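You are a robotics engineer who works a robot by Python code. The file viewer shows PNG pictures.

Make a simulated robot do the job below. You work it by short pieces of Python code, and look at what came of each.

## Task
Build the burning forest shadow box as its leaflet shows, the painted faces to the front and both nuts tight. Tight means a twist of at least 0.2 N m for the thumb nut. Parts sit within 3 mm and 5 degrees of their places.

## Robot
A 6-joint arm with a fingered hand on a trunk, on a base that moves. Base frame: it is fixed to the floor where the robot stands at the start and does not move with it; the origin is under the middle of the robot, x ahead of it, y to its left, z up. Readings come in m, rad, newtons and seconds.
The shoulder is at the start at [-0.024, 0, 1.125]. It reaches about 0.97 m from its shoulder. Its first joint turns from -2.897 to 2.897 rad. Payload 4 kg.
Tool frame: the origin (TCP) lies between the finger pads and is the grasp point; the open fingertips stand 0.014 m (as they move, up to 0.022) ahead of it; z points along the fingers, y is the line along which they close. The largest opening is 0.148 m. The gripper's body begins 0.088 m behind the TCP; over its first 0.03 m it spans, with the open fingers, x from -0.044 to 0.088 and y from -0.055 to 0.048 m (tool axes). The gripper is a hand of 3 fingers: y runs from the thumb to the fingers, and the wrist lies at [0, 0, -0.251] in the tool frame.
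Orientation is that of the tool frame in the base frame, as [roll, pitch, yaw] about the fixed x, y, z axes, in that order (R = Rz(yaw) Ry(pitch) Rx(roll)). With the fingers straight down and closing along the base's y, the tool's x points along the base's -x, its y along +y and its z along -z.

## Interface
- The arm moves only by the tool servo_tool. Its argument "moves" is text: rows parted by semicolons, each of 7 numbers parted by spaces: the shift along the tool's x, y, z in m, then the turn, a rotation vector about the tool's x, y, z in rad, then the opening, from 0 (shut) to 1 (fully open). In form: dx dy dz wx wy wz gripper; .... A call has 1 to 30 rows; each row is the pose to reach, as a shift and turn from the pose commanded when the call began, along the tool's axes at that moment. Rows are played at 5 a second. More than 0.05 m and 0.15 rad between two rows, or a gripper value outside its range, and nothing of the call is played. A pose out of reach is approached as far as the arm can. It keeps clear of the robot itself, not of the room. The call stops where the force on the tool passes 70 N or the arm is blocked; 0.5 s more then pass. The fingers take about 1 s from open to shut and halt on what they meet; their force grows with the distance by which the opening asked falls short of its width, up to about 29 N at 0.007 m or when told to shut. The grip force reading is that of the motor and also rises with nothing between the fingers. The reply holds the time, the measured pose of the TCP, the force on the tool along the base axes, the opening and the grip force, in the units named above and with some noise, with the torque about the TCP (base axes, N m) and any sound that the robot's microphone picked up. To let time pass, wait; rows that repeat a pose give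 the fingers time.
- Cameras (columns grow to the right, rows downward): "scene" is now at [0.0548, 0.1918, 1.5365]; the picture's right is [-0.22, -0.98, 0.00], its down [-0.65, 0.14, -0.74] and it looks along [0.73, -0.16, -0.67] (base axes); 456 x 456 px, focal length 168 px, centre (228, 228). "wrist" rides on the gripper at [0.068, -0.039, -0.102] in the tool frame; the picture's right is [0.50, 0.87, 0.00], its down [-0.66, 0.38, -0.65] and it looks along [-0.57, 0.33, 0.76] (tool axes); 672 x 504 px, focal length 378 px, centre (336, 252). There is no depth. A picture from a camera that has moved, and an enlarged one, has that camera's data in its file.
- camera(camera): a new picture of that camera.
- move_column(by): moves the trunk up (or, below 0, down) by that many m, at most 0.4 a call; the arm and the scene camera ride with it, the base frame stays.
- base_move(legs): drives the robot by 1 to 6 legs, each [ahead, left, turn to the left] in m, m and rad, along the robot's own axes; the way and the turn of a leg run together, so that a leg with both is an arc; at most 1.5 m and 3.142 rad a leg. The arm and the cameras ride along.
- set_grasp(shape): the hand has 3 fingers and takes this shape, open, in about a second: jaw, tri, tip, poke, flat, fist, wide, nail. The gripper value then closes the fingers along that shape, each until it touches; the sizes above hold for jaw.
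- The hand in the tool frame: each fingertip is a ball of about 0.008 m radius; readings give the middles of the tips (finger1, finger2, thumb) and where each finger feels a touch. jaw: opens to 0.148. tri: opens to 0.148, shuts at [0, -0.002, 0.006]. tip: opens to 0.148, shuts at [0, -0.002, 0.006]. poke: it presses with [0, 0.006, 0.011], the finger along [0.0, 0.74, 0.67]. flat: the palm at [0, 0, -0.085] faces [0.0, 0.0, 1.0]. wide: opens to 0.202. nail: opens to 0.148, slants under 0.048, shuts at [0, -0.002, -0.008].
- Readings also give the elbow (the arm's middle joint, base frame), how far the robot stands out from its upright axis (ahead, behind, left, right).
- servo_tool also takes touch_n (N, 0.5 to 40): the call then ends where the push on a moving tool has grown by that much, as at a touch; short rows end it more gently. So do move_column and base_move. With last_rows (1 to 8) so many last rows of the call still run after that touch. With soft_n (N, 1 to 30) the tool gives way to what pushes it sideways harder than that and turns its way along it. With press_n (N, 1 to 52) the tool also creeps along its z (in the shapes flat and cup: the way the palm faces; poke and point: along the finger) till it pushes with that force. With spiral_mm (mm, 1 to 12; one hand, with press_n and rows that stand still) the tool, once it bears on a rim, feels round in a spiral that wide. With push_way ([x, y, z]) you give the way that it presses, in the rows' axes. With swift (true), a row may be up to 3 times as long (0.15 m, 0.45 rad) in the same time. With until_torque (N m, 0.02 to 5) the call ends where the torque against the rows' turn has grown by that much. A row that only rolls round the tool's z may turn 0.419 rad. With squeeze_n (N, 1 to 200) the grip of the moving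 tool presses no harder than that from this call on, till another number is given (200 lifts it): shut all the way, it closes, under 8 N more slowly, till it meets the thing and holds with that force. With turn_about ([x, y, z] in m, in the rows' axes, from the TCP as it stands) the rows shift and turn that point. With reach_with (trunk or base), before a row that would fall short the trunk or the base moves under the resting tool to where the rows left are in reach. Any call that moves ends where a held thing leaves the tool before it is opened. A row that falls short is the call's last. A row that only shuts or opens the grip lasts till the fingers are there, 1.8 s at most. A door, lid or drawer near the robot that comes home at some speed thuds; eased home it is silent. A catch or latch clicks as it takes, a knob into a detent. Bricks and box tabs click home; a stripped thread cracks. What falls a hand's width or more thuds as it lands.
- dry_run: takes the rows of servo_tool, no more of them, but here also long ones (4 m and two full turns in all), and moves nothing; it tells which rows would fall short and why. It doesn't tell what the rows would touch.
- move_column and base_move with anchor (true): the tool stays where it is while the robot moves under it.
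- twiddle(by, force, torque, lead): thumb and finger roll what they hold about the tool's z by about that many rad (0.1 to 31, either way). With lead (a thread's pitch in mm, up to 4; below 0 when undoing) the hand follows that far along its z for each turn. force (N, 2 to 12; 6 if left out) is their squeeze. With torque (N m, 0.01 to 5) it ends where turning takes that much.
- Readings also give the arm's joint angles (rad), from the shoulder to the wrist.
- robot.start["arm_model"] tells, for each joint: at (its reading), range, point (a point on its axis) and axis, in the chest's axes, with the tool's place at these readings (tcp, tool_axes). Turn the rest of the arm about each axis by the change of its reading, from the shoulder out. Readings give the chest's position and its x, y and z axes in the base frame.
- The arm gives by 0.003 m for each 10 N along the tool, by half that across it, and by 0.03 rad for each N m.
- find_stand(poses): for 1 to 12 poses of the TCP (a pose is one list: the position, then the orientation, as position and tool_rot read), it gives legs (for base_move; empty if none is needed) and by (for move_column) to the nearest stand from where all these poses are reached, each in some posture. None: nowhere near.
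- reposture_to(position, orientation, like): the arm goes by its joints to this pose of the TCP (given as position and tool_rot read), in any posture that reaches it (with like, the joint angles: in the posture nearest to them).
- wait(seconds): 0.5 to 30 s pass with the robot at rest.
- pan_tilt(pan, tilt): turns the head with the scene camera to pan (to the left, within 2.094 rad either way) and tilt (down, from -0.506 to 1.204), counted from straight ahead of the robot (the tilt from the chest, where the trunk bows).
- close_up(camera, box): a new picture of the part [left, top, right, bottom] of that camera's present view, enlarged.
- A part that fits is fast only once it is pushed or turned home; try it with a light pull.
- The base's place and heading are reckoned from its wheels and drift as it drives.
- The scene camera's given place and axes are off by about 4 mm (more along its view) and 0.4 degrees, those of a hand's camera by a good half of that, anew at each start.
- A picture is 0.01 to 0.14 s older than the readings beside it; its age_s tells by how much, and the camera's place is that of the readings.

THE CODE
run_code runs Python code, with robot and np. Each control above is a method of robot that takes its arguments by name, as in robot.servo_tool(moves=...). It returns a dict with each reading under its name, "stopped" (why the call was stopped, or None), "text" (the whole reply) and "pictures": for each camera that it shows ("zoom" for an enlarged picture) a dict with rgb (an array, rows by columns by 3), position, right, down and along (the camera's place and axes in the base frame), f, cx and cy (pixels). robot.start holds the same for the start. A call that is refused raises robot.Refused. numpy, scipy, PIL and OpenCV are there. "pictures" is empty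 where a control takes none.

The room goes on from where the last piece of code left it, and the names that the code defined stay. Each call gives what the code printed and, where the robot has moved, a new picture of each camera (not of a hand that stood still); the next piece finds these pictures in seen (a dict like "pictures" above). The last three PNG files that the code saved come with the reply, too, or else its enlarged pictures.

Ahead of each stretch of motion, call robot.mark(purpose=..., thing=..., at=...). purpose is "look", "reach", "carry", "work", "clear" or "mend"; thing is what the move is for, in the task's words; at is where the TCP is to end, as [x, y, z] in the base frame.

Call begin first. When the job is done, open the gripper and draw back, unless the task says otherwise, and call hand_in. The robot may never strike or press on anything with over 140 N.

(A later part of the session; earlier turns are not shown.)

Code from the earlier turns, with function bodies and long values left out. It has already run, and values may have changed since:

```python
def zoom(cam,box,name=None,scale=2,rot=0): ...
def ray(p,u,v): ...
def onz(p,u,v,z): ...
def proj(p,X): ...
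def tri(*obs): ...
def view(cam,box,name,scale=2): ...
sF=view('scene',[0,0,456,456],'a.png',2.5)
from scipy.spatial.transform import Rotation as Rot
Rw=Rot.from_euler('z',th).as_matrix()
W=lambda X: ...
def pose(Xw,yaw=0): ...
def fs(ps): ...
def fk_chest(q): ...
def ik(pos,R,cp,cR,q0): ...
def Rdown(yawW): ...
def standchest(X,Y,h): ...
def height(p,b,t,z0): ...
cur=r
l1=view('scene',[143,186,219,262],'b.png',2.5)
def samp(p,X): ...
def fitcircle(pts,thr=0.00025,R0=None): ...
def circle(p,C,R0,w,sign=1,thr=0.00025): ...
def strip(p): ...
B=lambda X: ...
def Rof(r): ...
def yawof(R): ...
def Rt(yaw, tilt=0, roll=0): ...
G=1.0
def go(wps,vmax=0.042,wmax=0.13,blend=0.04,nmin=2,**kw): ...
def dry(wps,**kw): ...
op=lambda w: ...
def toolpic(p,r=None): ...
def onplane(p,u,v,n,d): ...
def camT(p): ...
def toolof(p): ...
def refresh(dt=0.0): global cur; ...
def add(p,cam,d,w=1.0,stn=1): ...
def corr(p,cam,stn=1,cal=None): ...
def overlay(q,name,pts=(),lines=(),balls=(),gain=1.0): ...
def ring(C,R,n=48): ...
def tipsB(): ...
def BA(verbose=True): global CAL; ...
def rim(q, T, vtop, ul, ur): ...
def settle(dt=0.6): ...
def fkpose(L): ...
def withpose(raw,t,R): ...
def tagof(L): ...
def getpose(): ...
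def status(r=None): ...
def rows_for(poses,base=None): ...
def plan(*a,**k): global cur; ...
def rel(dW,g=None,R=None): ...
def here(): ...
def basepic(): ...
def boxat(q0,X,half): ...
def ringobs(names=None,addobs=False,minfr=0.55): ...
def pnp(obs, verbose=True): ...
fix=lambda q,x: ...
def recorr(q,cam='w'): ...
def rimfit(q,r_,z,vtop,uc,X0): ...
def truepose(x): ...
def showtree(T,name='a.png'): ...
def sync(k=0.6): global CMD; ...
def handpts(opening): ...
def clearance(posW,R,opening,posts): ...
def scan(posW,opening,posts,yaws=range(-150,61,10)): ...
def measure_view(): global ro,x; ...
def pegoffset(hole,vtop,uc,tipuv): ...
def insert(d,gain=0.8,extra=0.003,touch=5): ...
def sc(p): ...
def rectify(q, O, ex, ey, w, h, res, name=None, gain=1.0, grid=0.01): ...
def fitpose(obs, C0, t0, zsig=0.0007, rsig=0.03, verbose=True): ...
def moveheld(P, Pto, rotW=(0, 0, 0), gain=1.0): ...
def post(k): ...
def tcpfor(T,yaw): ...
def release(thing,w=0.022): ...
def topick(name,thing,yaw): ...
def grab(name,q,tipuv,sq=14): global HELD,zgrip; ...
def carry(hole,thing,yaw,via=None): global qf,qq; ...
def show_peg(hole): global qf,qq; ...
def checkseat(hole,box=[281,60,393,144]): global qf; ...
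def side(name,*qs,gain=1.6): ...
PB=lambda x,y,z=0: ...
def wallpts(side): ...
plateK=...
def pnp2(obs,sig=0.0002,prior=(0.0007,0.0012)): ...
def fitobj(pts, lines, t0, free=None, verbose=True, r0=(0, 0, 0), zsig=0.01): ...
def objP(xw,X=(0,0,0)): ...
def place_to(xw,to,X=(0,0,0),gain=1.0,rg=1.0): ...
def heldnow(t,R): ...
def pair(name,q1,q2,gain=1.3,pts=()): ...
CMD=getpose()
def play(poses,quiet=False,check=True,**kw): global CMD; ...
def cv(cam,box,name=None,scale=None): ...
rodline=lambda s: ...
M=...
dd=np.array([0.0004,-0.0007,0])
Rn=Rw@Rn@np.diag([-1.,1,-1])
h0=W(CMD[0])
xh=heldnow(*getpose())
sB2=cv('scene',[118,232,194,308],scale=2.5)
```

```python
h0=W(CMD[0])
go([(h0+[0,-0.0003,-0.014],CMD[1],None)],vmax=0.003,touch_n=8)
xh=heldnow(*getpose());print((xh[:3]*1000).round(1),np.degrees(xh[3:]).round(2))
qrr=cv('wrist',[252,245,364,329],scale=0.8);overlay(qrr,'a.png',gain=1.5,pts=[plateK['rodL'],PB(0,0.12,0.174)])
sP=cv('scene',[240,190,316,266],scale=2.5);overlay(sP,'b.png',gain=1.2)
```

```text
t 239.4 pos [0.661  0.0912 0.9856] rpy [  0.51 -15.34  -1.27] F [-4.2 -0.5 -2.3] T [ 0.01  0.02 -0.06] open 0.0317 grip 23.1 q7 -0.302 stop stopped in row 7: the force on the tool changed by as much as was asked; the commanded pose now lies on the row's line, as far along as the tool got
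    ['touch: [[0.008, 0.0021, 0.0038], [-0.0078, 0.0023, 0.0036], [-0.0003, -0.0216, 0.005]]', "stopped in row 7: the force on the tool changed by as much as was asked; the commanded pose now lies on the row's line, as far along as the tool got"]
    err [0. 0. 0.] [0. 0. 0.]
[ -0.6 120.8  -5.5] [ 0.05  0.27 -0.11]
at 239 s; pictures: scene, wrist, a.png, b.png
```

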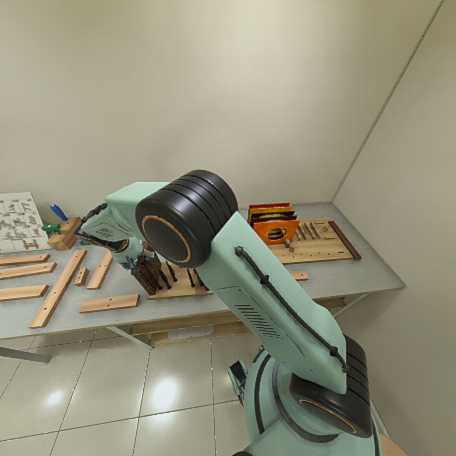

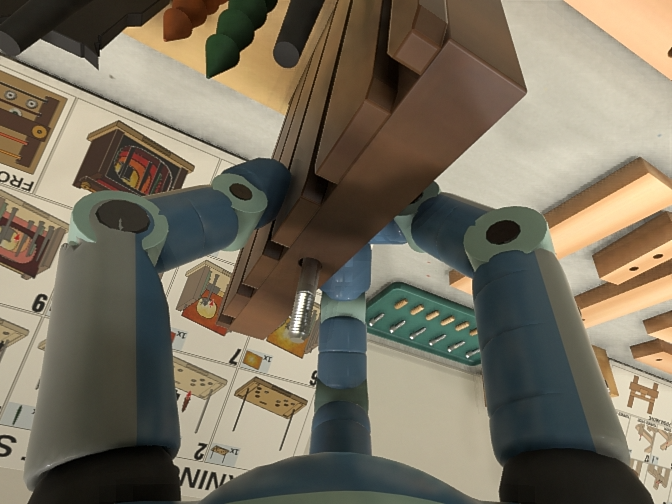

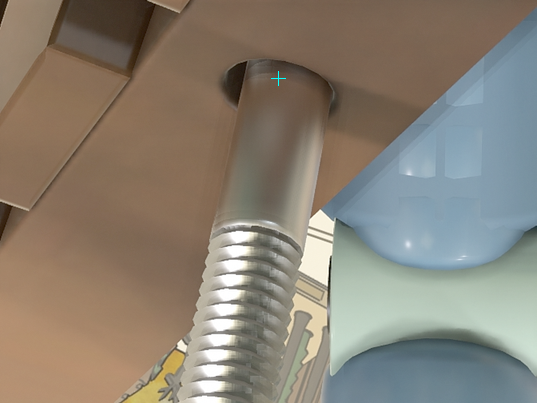

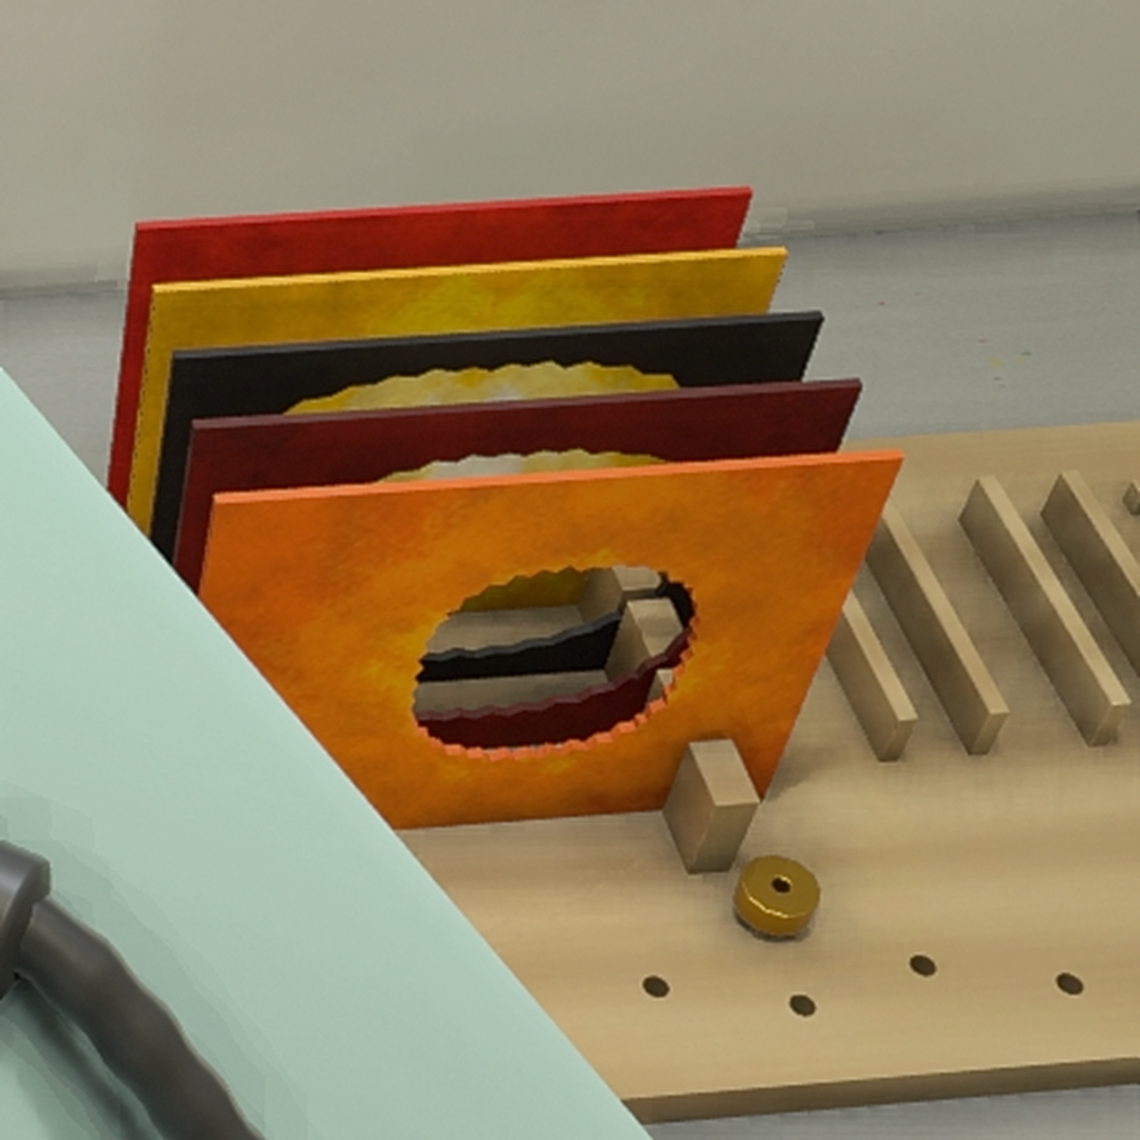

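```python
ZP=0.9878
TOPS=dict(orange=((214,499),(903,459)),dark=((192,425),(861,385)),black=((173,356),(823,317)),yellow=((153,289),(786,253)),red=((135,229),(751,192)))
PAN={}
for k,(a,b) in TOPS.items():
    A_,B_=W(onz(sP,*a,ZP)),W(onz(sP,*b,ZP));PAN[k]=(A_+B_)/2;print(k,A_,B_,round(np.linalg.norm(A_-B_),4),round(np.degrees(np.arctan2(B_[0]-A_[0],A_[1]-B_[1])),2))
print('leaflet top',tri((corr(strip(l1),'s'),1075,60),(corr(dict(strip(sF)),'s',0),547,448)))
release('left side wall',0.05);h0=W(CMD[0])
T=[PAN['yellow'][0]+0.002+0.0045,PAN['yellow'][1],1.012]
robot.mark(purpose='reach',thing='yellow panel',at=list(B([T[0],T[1],0.985])))
go([([h0[0],h0[1],1.065],CMD[1],G),([0.75,-0.25,1.08],None,None),([T[0],T[1],1.05],Rt(-89.2),op(0.018)),(T,Rt(-89.2),op(0.018))],blend=[0.014,0.06,0.025])
q=cv('wrist',[0,0,672,504]);overlay(q,'a.png',gain=1.3)
```

```text
orange [ 0.819  -0.3817  0.9878] [ 0.8194 -0.6011  0.9878] 0.2194 0.11
dark [ 0.8527 -0.3811  0.9878] [ 0.8543 -0.6007  0.9878] 0.2196 0.39
black [ 0.8861 -0.381   0.9878] [ 0.8882 -0.6004  0.9878] 0.2195 0.56
yellow [ 0.9203 -0.3803  0.9878] [ 0.922  -0.5998  0.9878] 0.2195 0.44
red [ 0.9527 -0.3797  0.9878] [ 0.956  -0.5992  0.9878] 0.2196 0.86
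leaflet top (array([1.0054, 0.055 , 1.068 ]), [3.264482143926536e-05, 3.264482143909458e-05])
t 245.4 pos [ 0.9321 -0.4914  1.0125] rpy [ -0.16  -0.18 -88.92] F [ 0.2  0.1 -0.3] T [ 0.   -0.02  0.  ] open 0.0191 grip 0.1 q7 -0.19 stop None
    err [ 4.5 -1.3  0.5] [-0.16 -0.18  0.28]
at 245 s; pictures: scene, wrist, a.png
```

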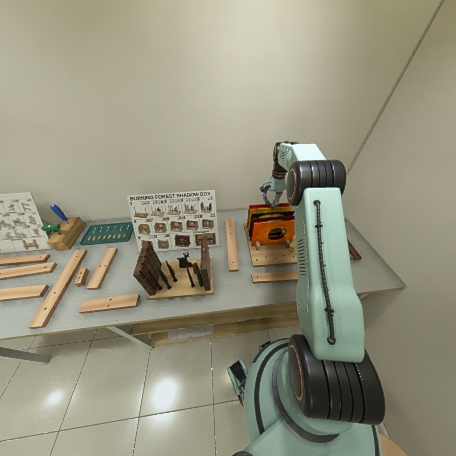

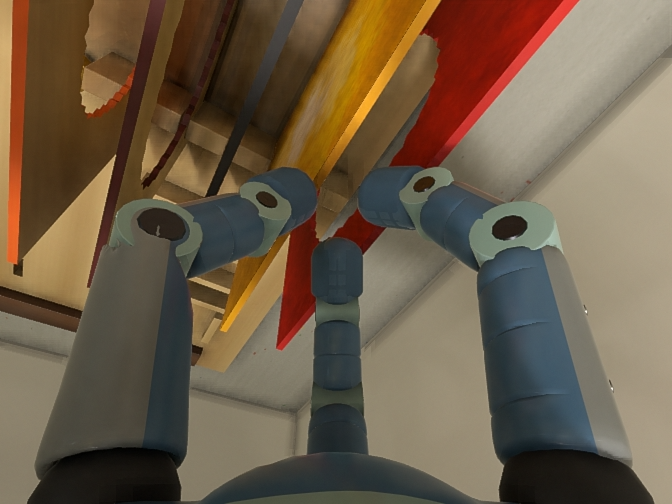

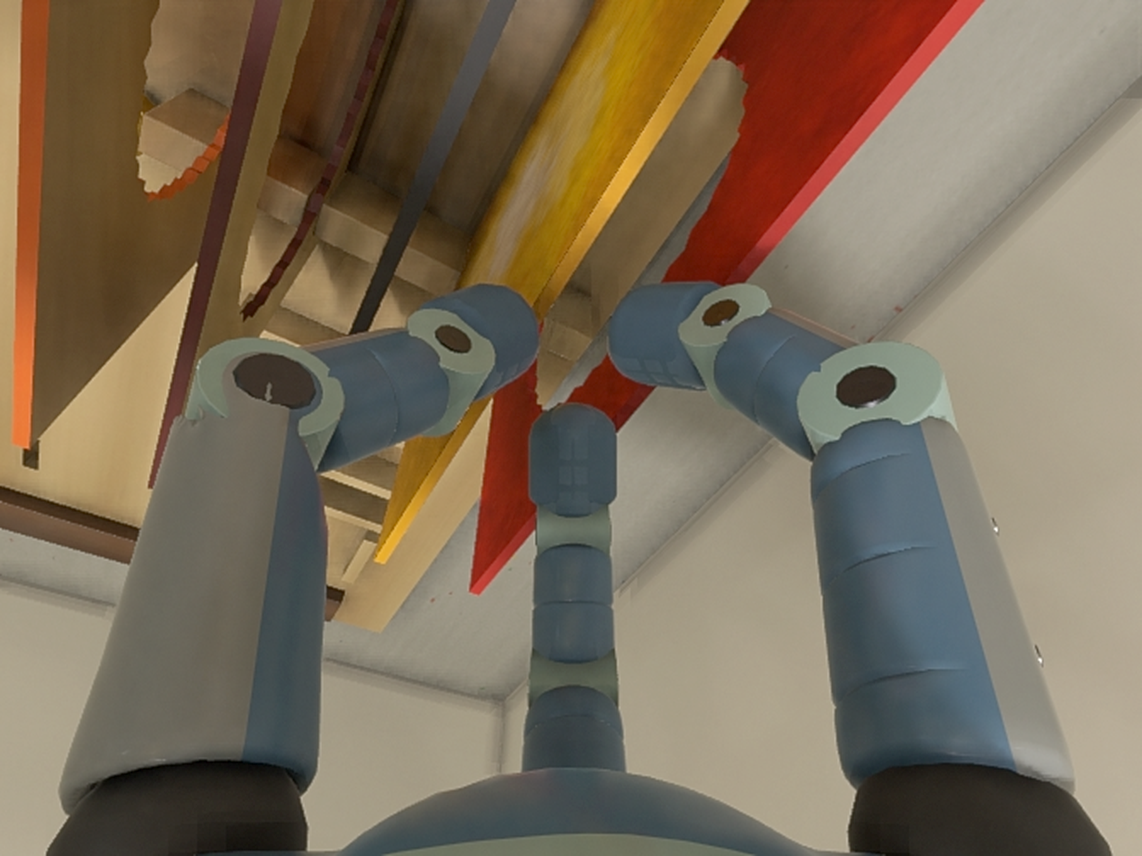

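```python
for z in (0.9878,0.9865):
    print(z)
    for k,uvs in dict(y=[(722,0),(375,560),(749,0),(385,564)],b=[(494,0),(351,330),(519,0),(365,332)],r=[(956,0),(470,592),(983,0),(480,595)],o=[(21,0),(13,447),(49,0),(29,449)]).items(): print(k,[W(onz(q,*uv,z))[:2] for uv in uvs])
print(tri((q,375,560),(sP,786,253)),W(tri((q,375,560),(sP,786,253))[0]),W(tri((q,470,592),(sP,751,192))[0]),W(tri((q,13,447),(sP,903,459))[0]))
def gapclear(posW,R,opening,planes,top):
    S=handpts(opening);X=(Rw.T@(R@S[:,:3].T)).T+np.array(posW)
    return [round(float((np.hypot(np.clip(np.abs(X[:,0]-xc)-0.002,0,None),np.clip(X[:,2]-top,0,None))-S[:,3]).min())*1000,1) for xc in planes]
for dx,z,o_,ro_ in [(0.0045,0.985,0.018,0),(0.0055,0.985,0.018,0),(0.0045,0.985,0.016,0),(0.0045,0.985,0.018,6),(0.0045,0.985,0.018,-6),(0.004,0.985,0.008,0)]:
    print(dx,z,o_,ro_,gapclear([0.9235+dx,-0.49,z],Rt(-89.4,0,ro_),o_,[0.8895,0.9235,0.9575],ZP))
print(cur['fingertips'])
```

```text
0.9878
y [array([ 0.9195, -0.4231]), array([ 0.9221, -0.5978]), array([ 0.9233, -0.4208]), array([ 0.9256, -0.5981])]
b [array([ 0.887 , -0.4427]), array([ 0.8875, -0.5177]), array([ 0.8906, -0.4406]), array([ 0.8905, -0.5165])]
r [array([ 0.9527, -0.403 ]), array([ 0.9557, -0.5979]), array([ 0.9566, -0.4007]), array([ 0.9593, -0.5977])]
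o [array([ 0.8195, -0.4835]), array([ 0.8211, -0.6013]), array([ 0.8235, -0.4811]), array([ 0.8249, -0.5999])]
0.9865
y [array([ 0.9198, -0.4231]), array([ 0.9224, -0.5996]), array([ 0.9237, -0.4208]), array([ 0.9259, -0.5999])]
b [array([ 0.887 , -0.4429]), array([ 0.8875, -0.5186]), array([ 0.8906, -0.4408]), array([ 0.8905, -0.5175])]
r [array([ 0.9534, -0.4028]), array([ 0.9564, -0.5997]), array([ 0.9573, -0.4005]), array([ 0.96  , -0.5995])]
o [array([ 0.8188, -0.4841]), array([ 0.8204, -0.6031]), array([ 0.8229, -0.4817]), array([ 0.8242, -0.6017])]
(array([ 1.0465, -0.3408,  0.9867]), [0.00048081237386910354, 0.0004808123738691765]) [ 0.9226 -0.6     0.9867] [ 0.9563 -0.5993  0.9872] [ 0.8206 -0.6021  0.9869]
0.0045 0.985 0.018 0 [0.3, 2.9, 4.4]
0.0055 0.985 0.018 0 [1.2, 3.3, 3.4]
0.0045 0.985 0.016 0 [1.2, 2.4, 4.9]
0.0045 0.985 0.018 6 [2.1, 2.1, 3.3]
0.0045 0.985 0.018 -6 [-2.0, 3.5, 5.3]
0.004 0.985 0.008 0 [4.1, -0.2, 7.4]
[[0.0154, 0.009, 0.0057], [-0.0146, 0.0089, 0.0045], [-0.0009, -0.0169, 0.0054]]
at 245 s; pictures: none, as the robot has not moved
```

```python
import inspect
r=robot.camera(camera='scene'); r2=robot.camera(camera='wrist')
from PIL import Image
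Image.fromarray(r['pictures']['scene']['rgb']).resize((912,912)).save('s.png')
Image.fromarray(r2['pictures']['wrist']['rgb']).save('w.png')
```

```text
at 245 s; pictures: s.png, w.png
```

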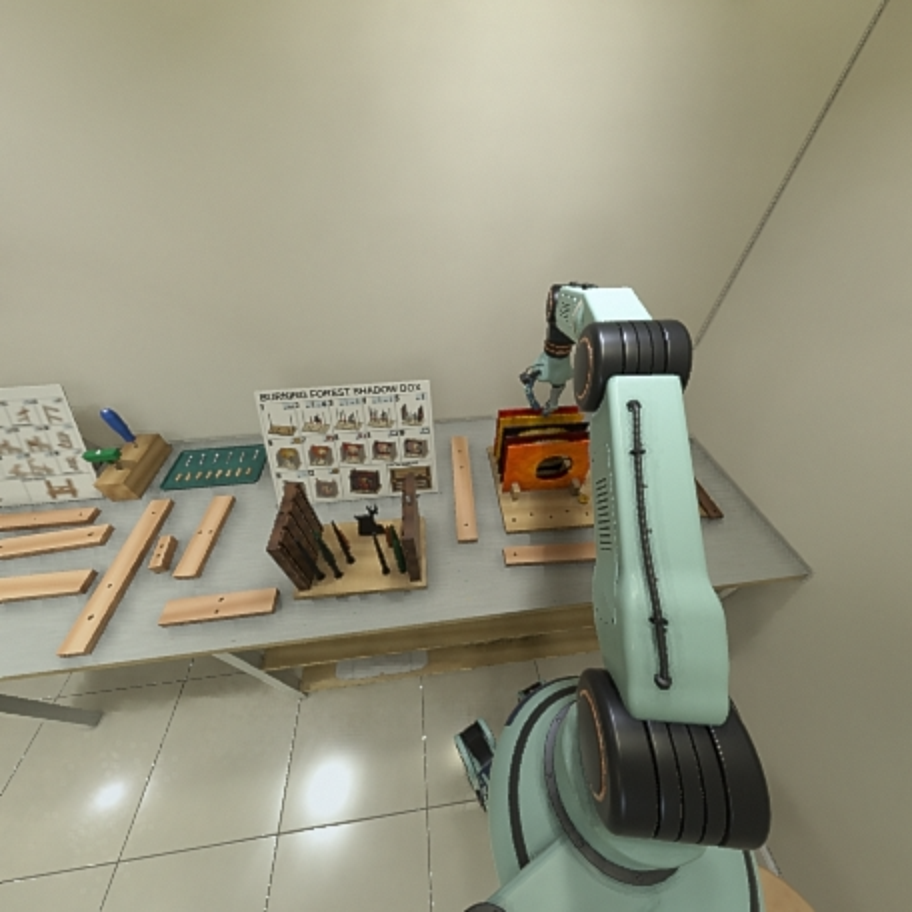

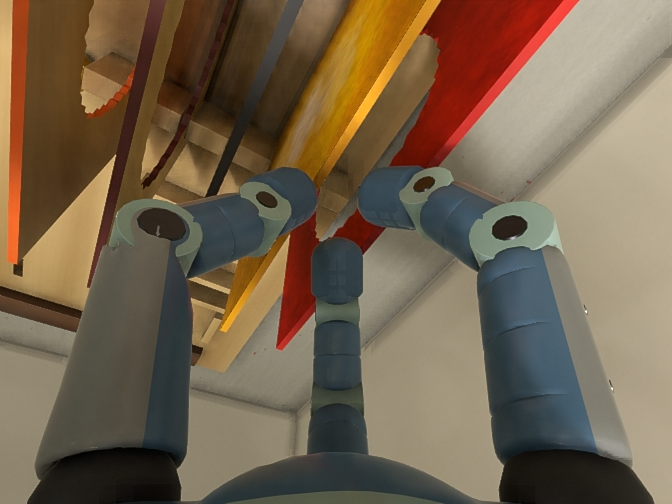

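```python
print(PAN if 'PAN' in globals() else None)
print(cur['text'])
q=cv('scene',[122,182,226,260],'leaf.png',scale=2.5)
print(q['rgb'].shape)
```

```text
{'orange': array([ 0.8192, -0.4914,  0.9878]), 'dark': array([ 0.8535, -0.4909,  0.9878]), 'black': array([ 0.8871, -0.4907,  0.9878]), 'yellow': array([ 0.9212, -0.4901,  0.9878]), 'red': array([ 0.9544, -0.4894,  0.9878])}
clock: 245.4
position: [1.027, -0.2332, 1.0119]
tool_rot: [-3.139, 0.003, 1.852]
wrist_force: [0.2, 0.2, -0.3]
wrist_torque: [0.01, -0.02, 0.0]
opening: 0.0191
grip_force: 0.1
shape: jaw
fingertips: [[0.0154, 0.009, 0.0057], [-0.0146, 0.0089, 0.0045], [-0.0009, -0.0169, 0.0054]]
joint angles: [0.545, 0.784, 0.0, 0.976, 0.068, 1.271, -0.19]
elbow: [0.6857, -0.2678, 1.3286]
joints allow a turn about the tool's z of: [3.142, -2.793]
trunk travel left (down, up): [-0.275, 0.042]
robot x, y, heading: [0.3953, -0.3007, 0.652]
stands out: [0.598, 0.278, 0.359, 0.392]
chest position: [0.3519, -0.3326, 1.1305]
chest axes: [[0.7879, 0.6015, -0.1322], [-0.6068, 0.7948, 0.0001], [0.1051, 0.0802, 0.9912]]
head pan, tilt: [-0.471, 0.801]
stops so far: 1
(1140, 1140, 3)
at 245 s; pictures: leaf.png
```

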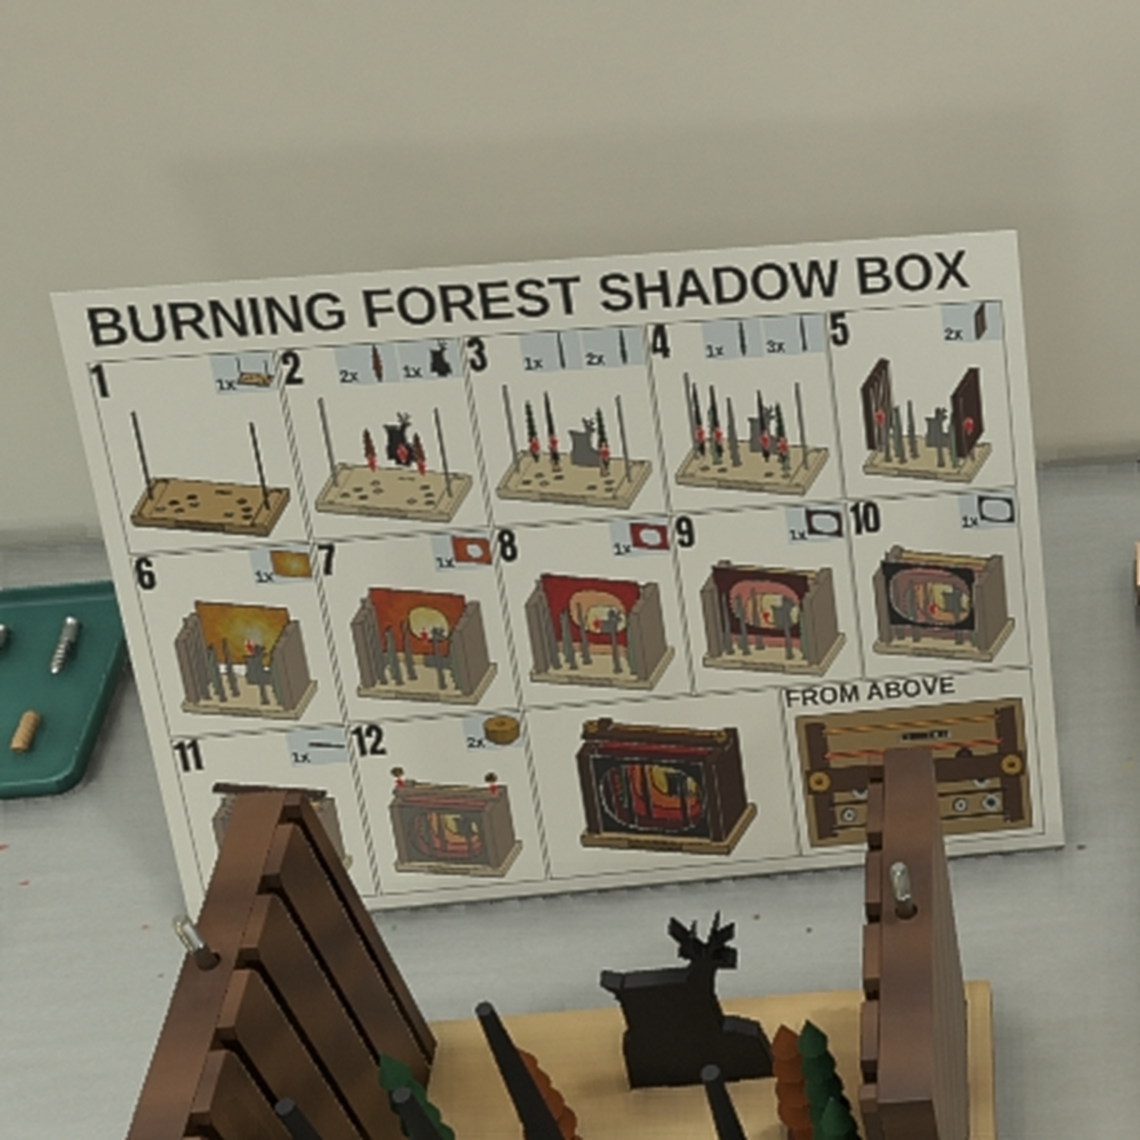

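```python
sync(1.0)
print(W(CMD[0]),yawof(CMD[1]))
for z in (0.985,0.9865):
    print(gapclear((0.9275,-0.490,z),Rt(-89.2),0.018,[0.889,0.9565],0.987))
robot.mark(purpose='reach',thing='yellow panel',at=list(B([0.9275,-0.490,0.985])))
go([((0.9275,-0.490,1.002),Rt(-89.2),None),((0.9275,-0.490,0.985),Rt(-89.2),None)],vmax=0.008,blend=0.004,touch_n=3)
print(here())
q=cv('wrist',[220,100,460,300],'w.png')
```

```text
[ 0.9321 -0.4914  1.0125] [ -0.1627  -0.1831 -88.9196]
[0.6, 4.0]
[1.3, 4.4]
t 247.1 pos [ 0.9277 -0.4885  0.9859] rpy [  0.05  -0.18 -89.3 ] F [-0.4  0.2  0.3] T [-0.03 -0.   -0.02] open 0.0191 grip 0.0 q7 -0.183 stop None
    err [0.2 1.5 0.9] [ 0.05 -0.18 -0.1 ]
[ 0.9277 -0.4885  0.9859]
at 247 s; pictures: scene, wrist, w.png
```

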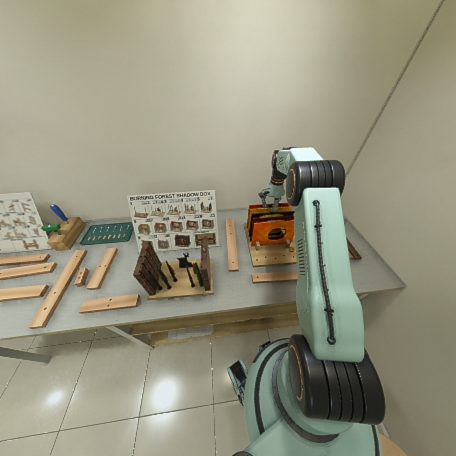

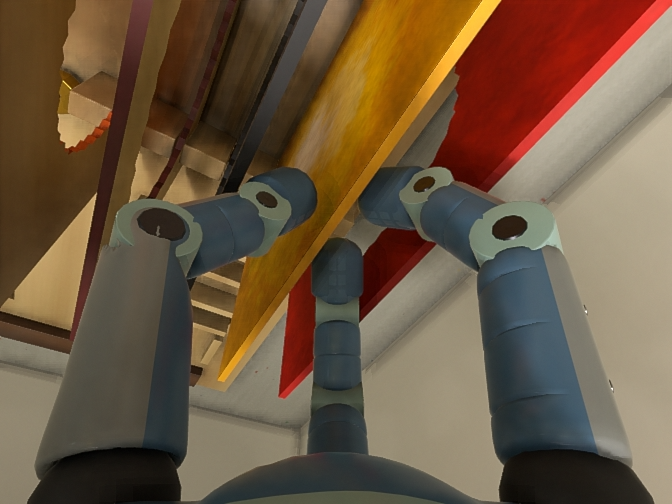

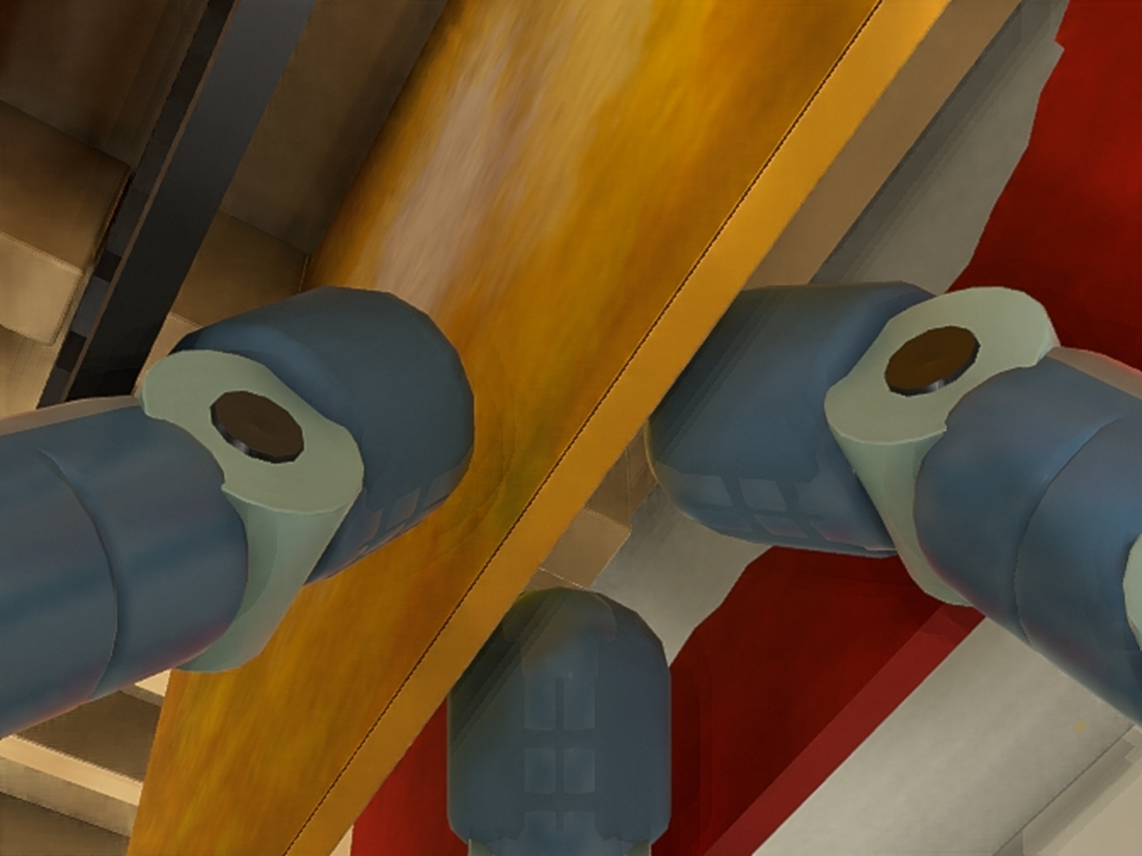

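```python
play([rel([-0.0005,-0.0005,-0.0015],op(0.013)),rel([-0.0005,-0.0005,-0.0015],0)],squeeze_n=22)
print(cur['text'])
q=cv('wrist',[220,100,460,300],'w.png')
```

```text
t 248.2 pos [ 0.9266 -0.4898  0.9857] rpy [  0.12  -0.21 -89.32] F [0.6 0.5 0.1] T [ 0.01  0.01 -0.01] open 0.0134 grip 0.0 q7 -0.185 stop None
    err [-0.4  0.7  2.2] [ 0.12 -0.21 -0.12]
clock: 248.2
position: [1.0207, -0.2347, 0.9857]
tool_rot: [3.14, 0.005, 1.845]
wrist_force: [0.5, 0.6, 0.1]
wrist_torque: [0.01, 0.01, -0.01]
opening: 0.0134
grip_force: 0.0
shape: jaw
fingertips: [[0.0154, 0.009, 0.0057], [-0.0081, 0.0054, 0.0058], [-0.0009, -0.0169, 0.0054]]
joint angles: [0.541, 0.782, 0.0, 1.059, 0.07, 1.185, -0.185]
elbow: [0.6876, -0.2648, 1.33]
joints allow a turn about the tool's z of: [3.142, -2.793]
trunk travel left (down, up): [-0.275, 0.042]
robot x, y, heading: [0.3954, -0.3007, 0.652]
stands out: [0.593, 0.278, 0.359, 0.382]
chest position: [0.3519, -0.3326, 1.1305]
chest axes: [[0.7879, 0.6015, -0.1322], [-0.6068, 0.7948, 0.0], [0.1051, 0.0802, 0.9912]]
head pan, tilt: [-0.471, 0.801]
stops so far: 1
at 248 s; pictures: scene, wrist, w.png
```

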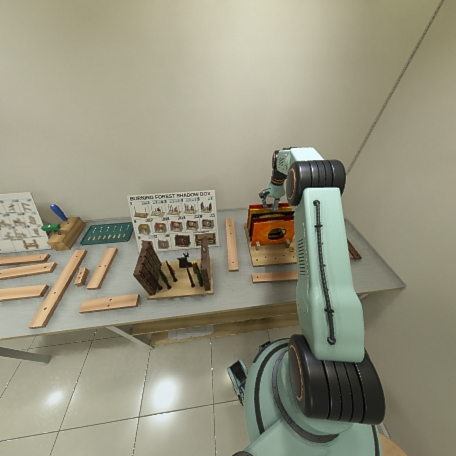

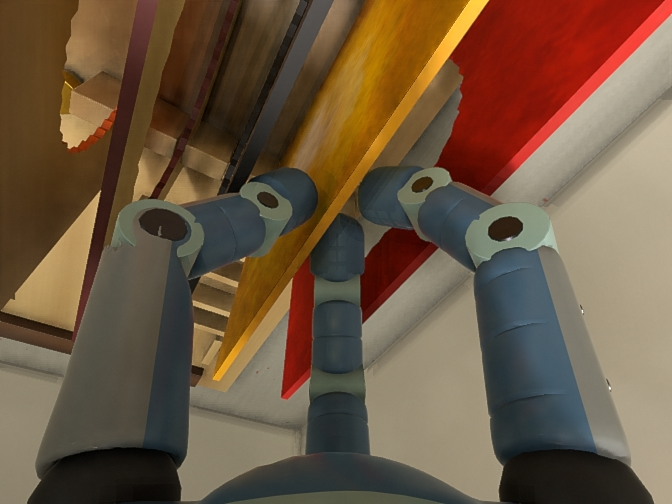

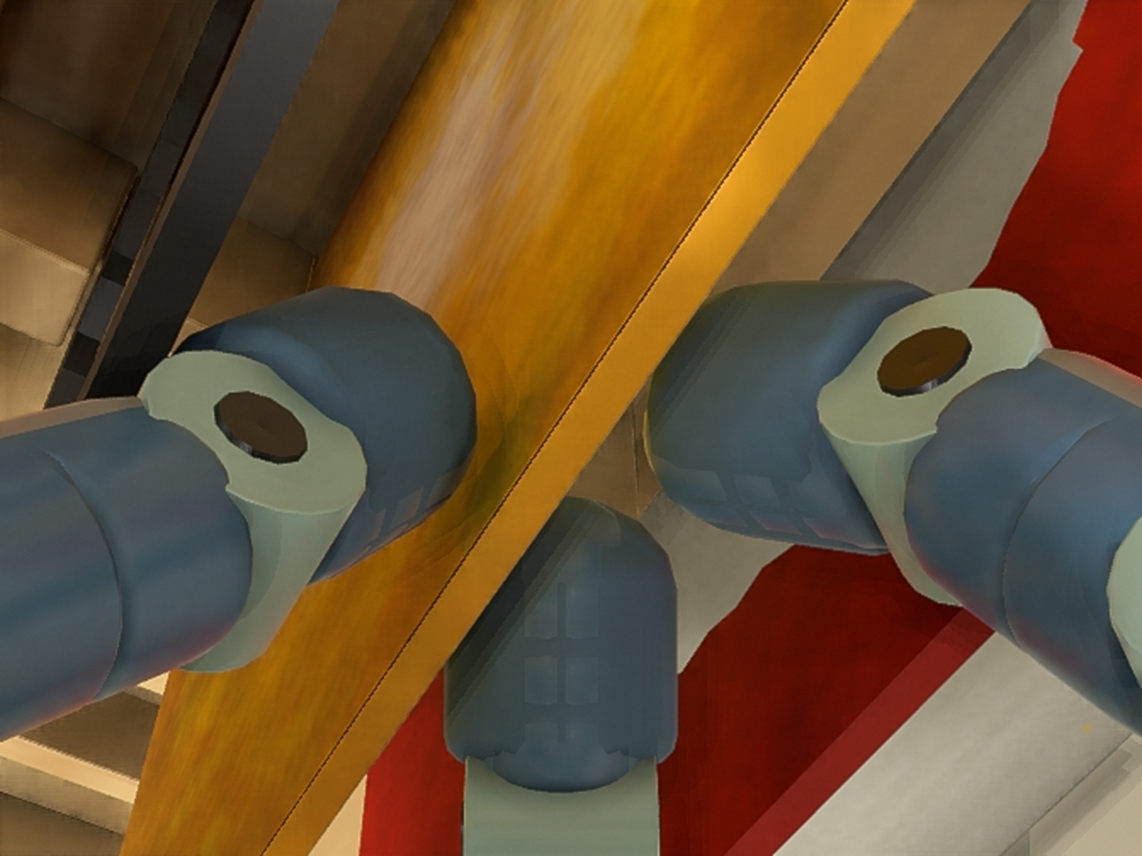

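```python
play([rel([0,0,0],0)],squeeze_n=22)
print(cur['text'])
q=cv('wrist',[220,100,460,300],'w.png')
```

```text
t 249.2 pos [ 0.9266 -0.4898  0.9857] rpy [  0.12  -0.21 -89.32] F [ 0.2 -0.1  0.3] T [-0.03 -0.   -0.02] open 0.007 grip 1.8 q7 -0.185 stop None
    ['mean force: [-0.06, 0.5, 0.15]']
    err [-0.4  0.7  2.2] [ 0.12 -0.21 -0.12]
clock: 249.2
position: [1.0208, -0.2347, 0.9858]
tool_rot: [3.14, 0.005, 1.845]
wrist_force: [0.2, -0.1, 0.3]
mean force: [-0.06, 0.5, 0.15]
wrist_torque: [-0.03, -0.01, -0.02]
opening: 0.007
grip_force: 1.8
shape: jaw
fingertips: [[0.0078, 0.0048, 0.0057], [-0.0057, 0.0029, 0.006], [0.0006, -0.0158, 0.0065]]
joint angles: [0.541, 0.782, 0.0, 1.059, 0.07, 1.185, -0.185]
elbow: [0.6876, -0.2648, 1.33]
joints allow a turn about the tool's z of: [3.142, -2.793]
trunk travel left (down, up): [-0.275, 0.042]
robot x, y, heading: [0.3954, -0.3007, 0.652]
stands out: [0.593, 0.278, 0.359, 0.381]
chest position: [0.3519, -0.3326, 1.1305]
chest axes: [[0.7879, 0.6015, -0.1322], [-0.6068, 0.7948, 0.0], [0.1051, 0.0802, 0.9912]]
head pan, tilt: [-0.471, 0.801]
stops so far: 1
at 249 s; pictures: scene, wrist, w.png
```

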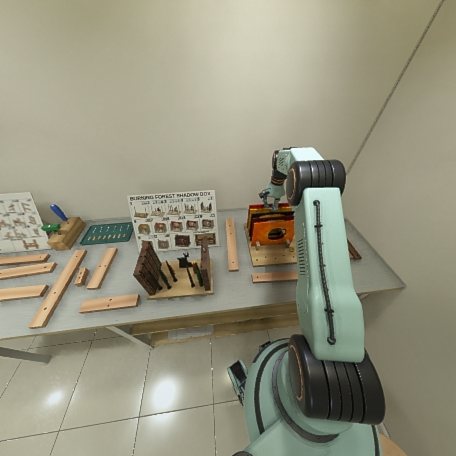

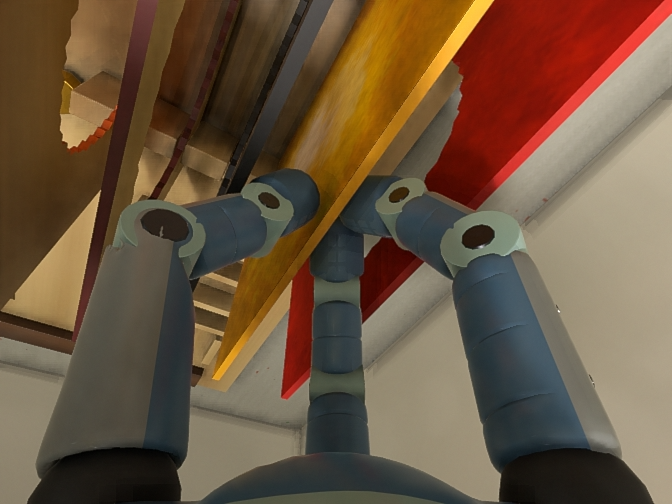

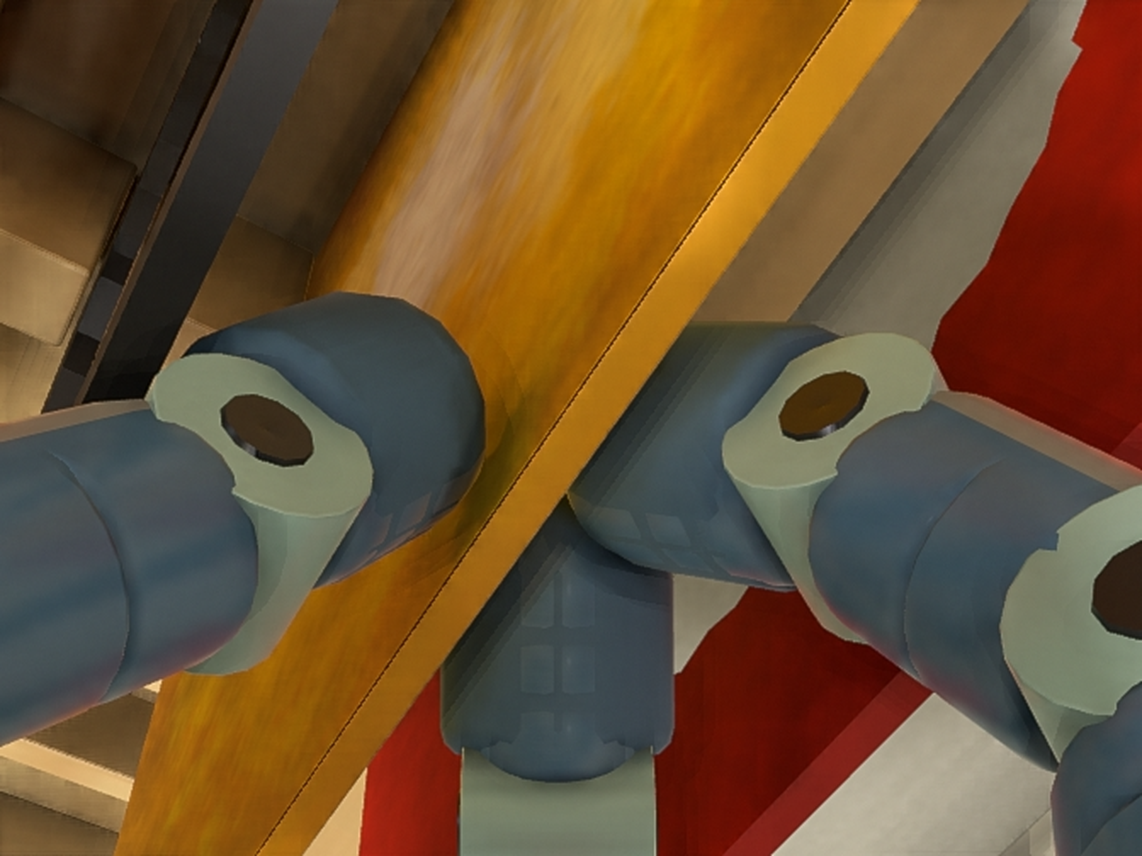

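```python
cur=robot.wait(seconds=0.5)
print(cur['text'])
```

```text
clock: 249.7
position: [1.0208, -0.2348, 0.9853]
tool_rot: [3.14, 0.005, 1.845]
wrist_force: [-0.4, 0.1, -0.4]
mean force: [0.13, 0.33, 0.34]
wrist_torque: [-0.03, 0.01, 0.0]
opening: 0.005
grip_force: 22.0
shape: jaw
fingertips: [[0.0053, 0.0019, 0.0054], [-0.0054, 0.0016, 0.0047], [-0.0002, -0.0117, 0.0052]]
touch: [-, -, [-0.0003, -0.0079, 0.0056]]
joint angles: [0.541, 0.784, 0.0, 1.059, 0.07, 1.185, -0.185]
elbow: [0.6876, -0.2648, 1.33]
trunk travel left (down, up): [-0.275, 0.042]
robot x, y, heading: [0.3954, -0.3007, 0.652]
stands out: [0.593, 0.278, 0.359, 0.381]
chest position: [0.352, -0.3326, 1.1305]
chest axes: [[0.7878, 0.6015, -0.1323], [-0.6068, 0.7948, 0.0], [0.1052, 0.0803, 0.9912]]
head pan, tilt: [-0.471, 0.801]
stops so far: 1
at 250 s; pictures: scene, wrist
```

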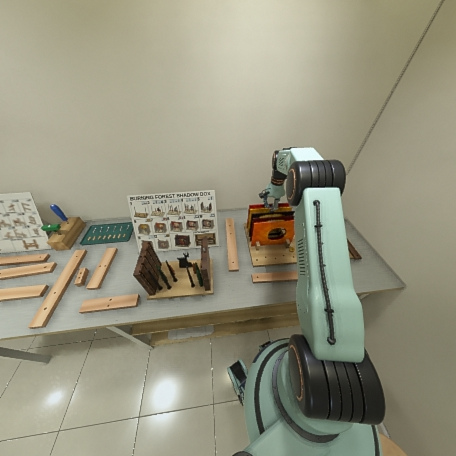

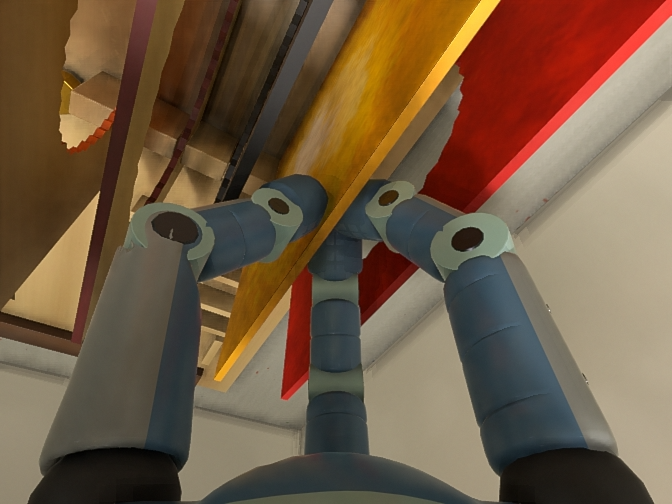

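```python
sync(0.7)
def hoverW(xg,z,dx=0.005): 
    p=W(PB(xg+dx,0,0));return np.array([p[0],p[1],z])
h0=W(CMD[0]);print(h0)
tgt=hoverW(0.064,1.180)
path=[((h0[0],h0[1],1.035),Rt(-89.3),0),((h0[0]-0.014,h0[1],1.07),Rt(-89.3),0),((h0[0]-0.014,h0[1],1.185),Rt(-89.3),0),((0.77,-0.42,1.205),None,0),((0.745,-0.25,1.205),None,0),((tgt[0],tgt[1],1.205),Rt(-89.5),0),(tgt,Rt(-89.5),0)]
dry(path,vmax=0.035,blend=[0.01,0.015,0.02,0.06,0.06,0.02])
```

```text
[ 0.9266 -0.49    0.9841]
24 rows: every row is in reach
fingertips at the last pose, as now bent (base frame): [[0.715, 0.16, 1.175], [0.718, 0.15, 1.175], [0.703, 0.151, 1.175]]
at 250 s; pictures: scene, wrist
```

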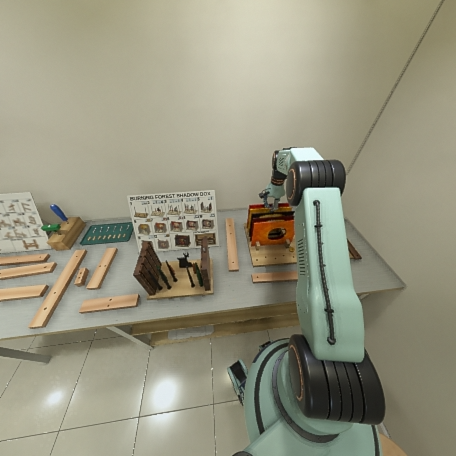

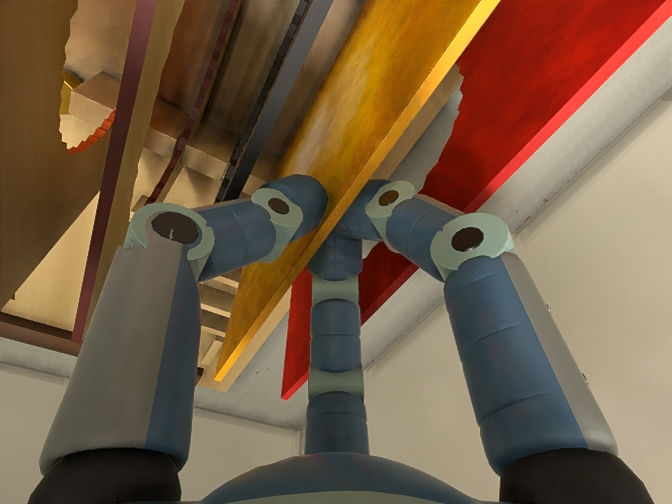

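```python
robot.mark(purpose='carry',thing='yellow panel',at=list(B([tgt[0],tgt[1],0.992])))
go([((h0[0],h0[1],1.04),Rt(-89.3),0)],vmax=0.02)
print(cur['text'])
q=cv('scene',[235,175,315,255],'s.png',scale=2)
```

```text
t 251.0 pos [ 0.9267 -0.4909  1.0406] rpy [  0.24   0.25 -89.41] F [-0.2 -0.  -1.1] T [-0.   -0.01  0.  ] open 0.005 grip 22.2 q7 -0.188 stop None
    ['touch: [-, -, [0.0005, -0.0065, 0.0053]]']
    err [ 0.1 -0.9  0.6] [ 0.24  0.25 -0.11]
clock: 251.0
position: [1.0201, -0.2336, 1.0396]
tool_rot: [3.137, -0.005, 1.844]
wrist_force: [-0.2, -0.1, -1.1]
wrist_torque: [0.0, -0.01, 0.0]
opening: 0.005
grip_force: 22.2
shape: jaw
fingertips: [[0.0053, 0.0019, 0.0054], [-0.0054, 0.0016, 0.0047], [-0.0002, -0.0117, 0.0052]]
touch: [-, -, [0.0005, -0.0065, 0.0053]]
joint angles: [0.552, 0.74, 0.0, 0.979, 0.077, 1.307, -0.188]
elbow: [0.6783, -0.2676, 1.341]
joints allow a turn about the tool's z of: [3.142, -2.793]
trunk travel left (down, up): [-0.275, 0.042]
robot x, y, heading: [0.3954, -0.3007, 0.652]
stands out: [0.591, 0.278, 0.359, 0.382]
chest position: [0.3519, -0.3326, 1.1305]
chest axes: [[0.7879, 0.6015, -0.1322], [-0.6068, 0.7948, 0.0], [0.1051, 0.0802, 0.9912]]
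head pan, tilt: [-0.471, 0.801]
stops so far: 1
at 251 s; pictures: scene, wrist, s.png
```

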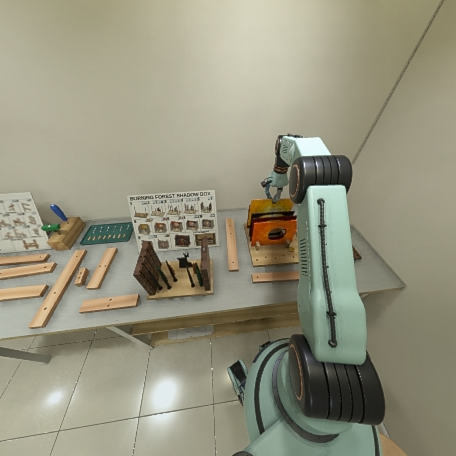

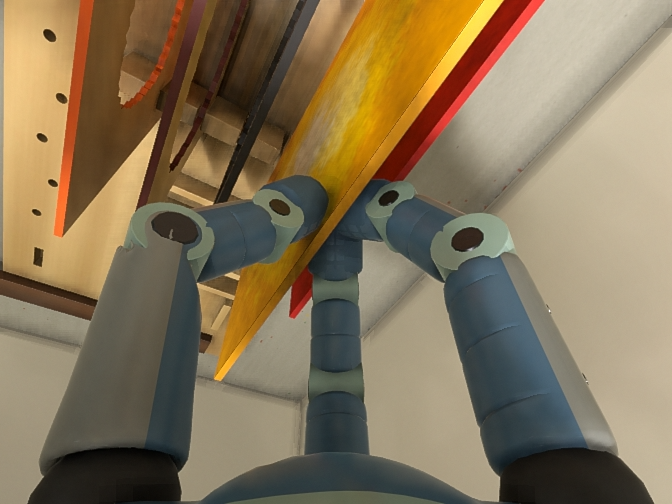

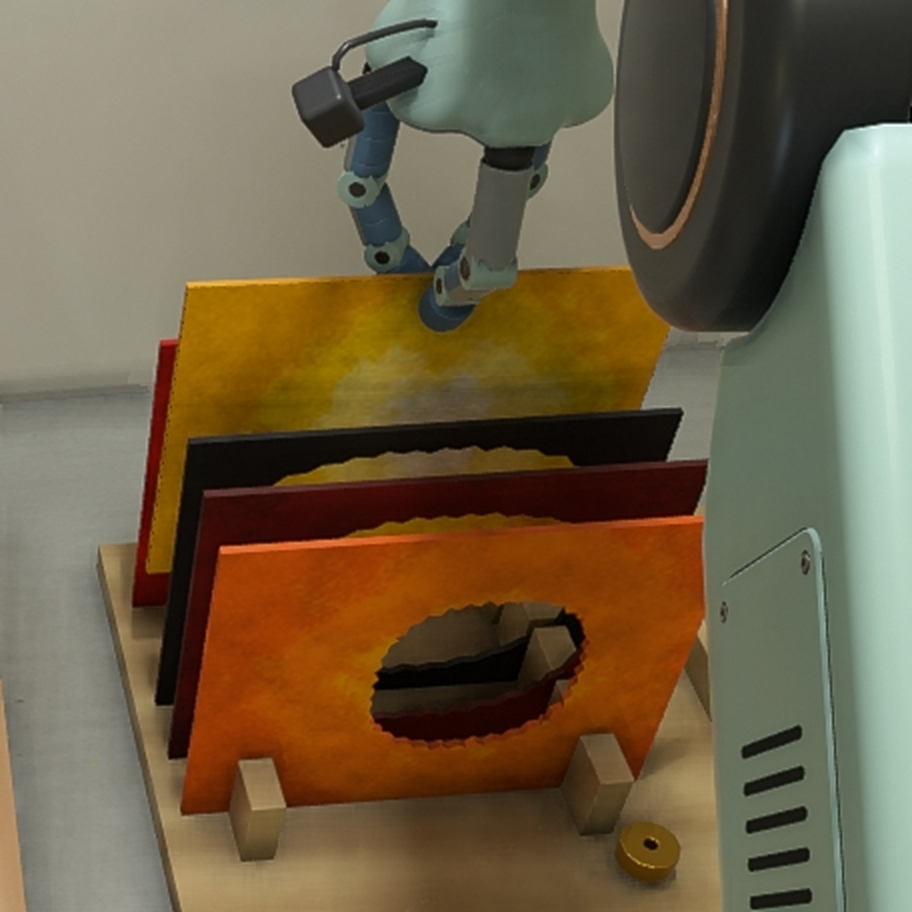

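```python
go(path[1:],vmax=0.035,blend=[0.015,0.02,0.06,0.06,0.02])
qs=cv('scene',[135,160,235,260],'s.png',scale=2.4)
```

```text
t 255.8 pos [ 0.7303 -0.0376  1.1803] rpy [  0.08   0.14 -89.41] F [ 0.2  0.  -0.4] T [ 0.05 -0.    0.  ] open 0.0051 grip 21.9 q7 0.695 stop None
    ['touch: [-, -, [-0.0008, -0.0079, 0.0044]]']
    err [-2.1 -2.   0.3] [0.08 0.14 0.09]
at 256 s; pictures: scene, wrist, s.png
```

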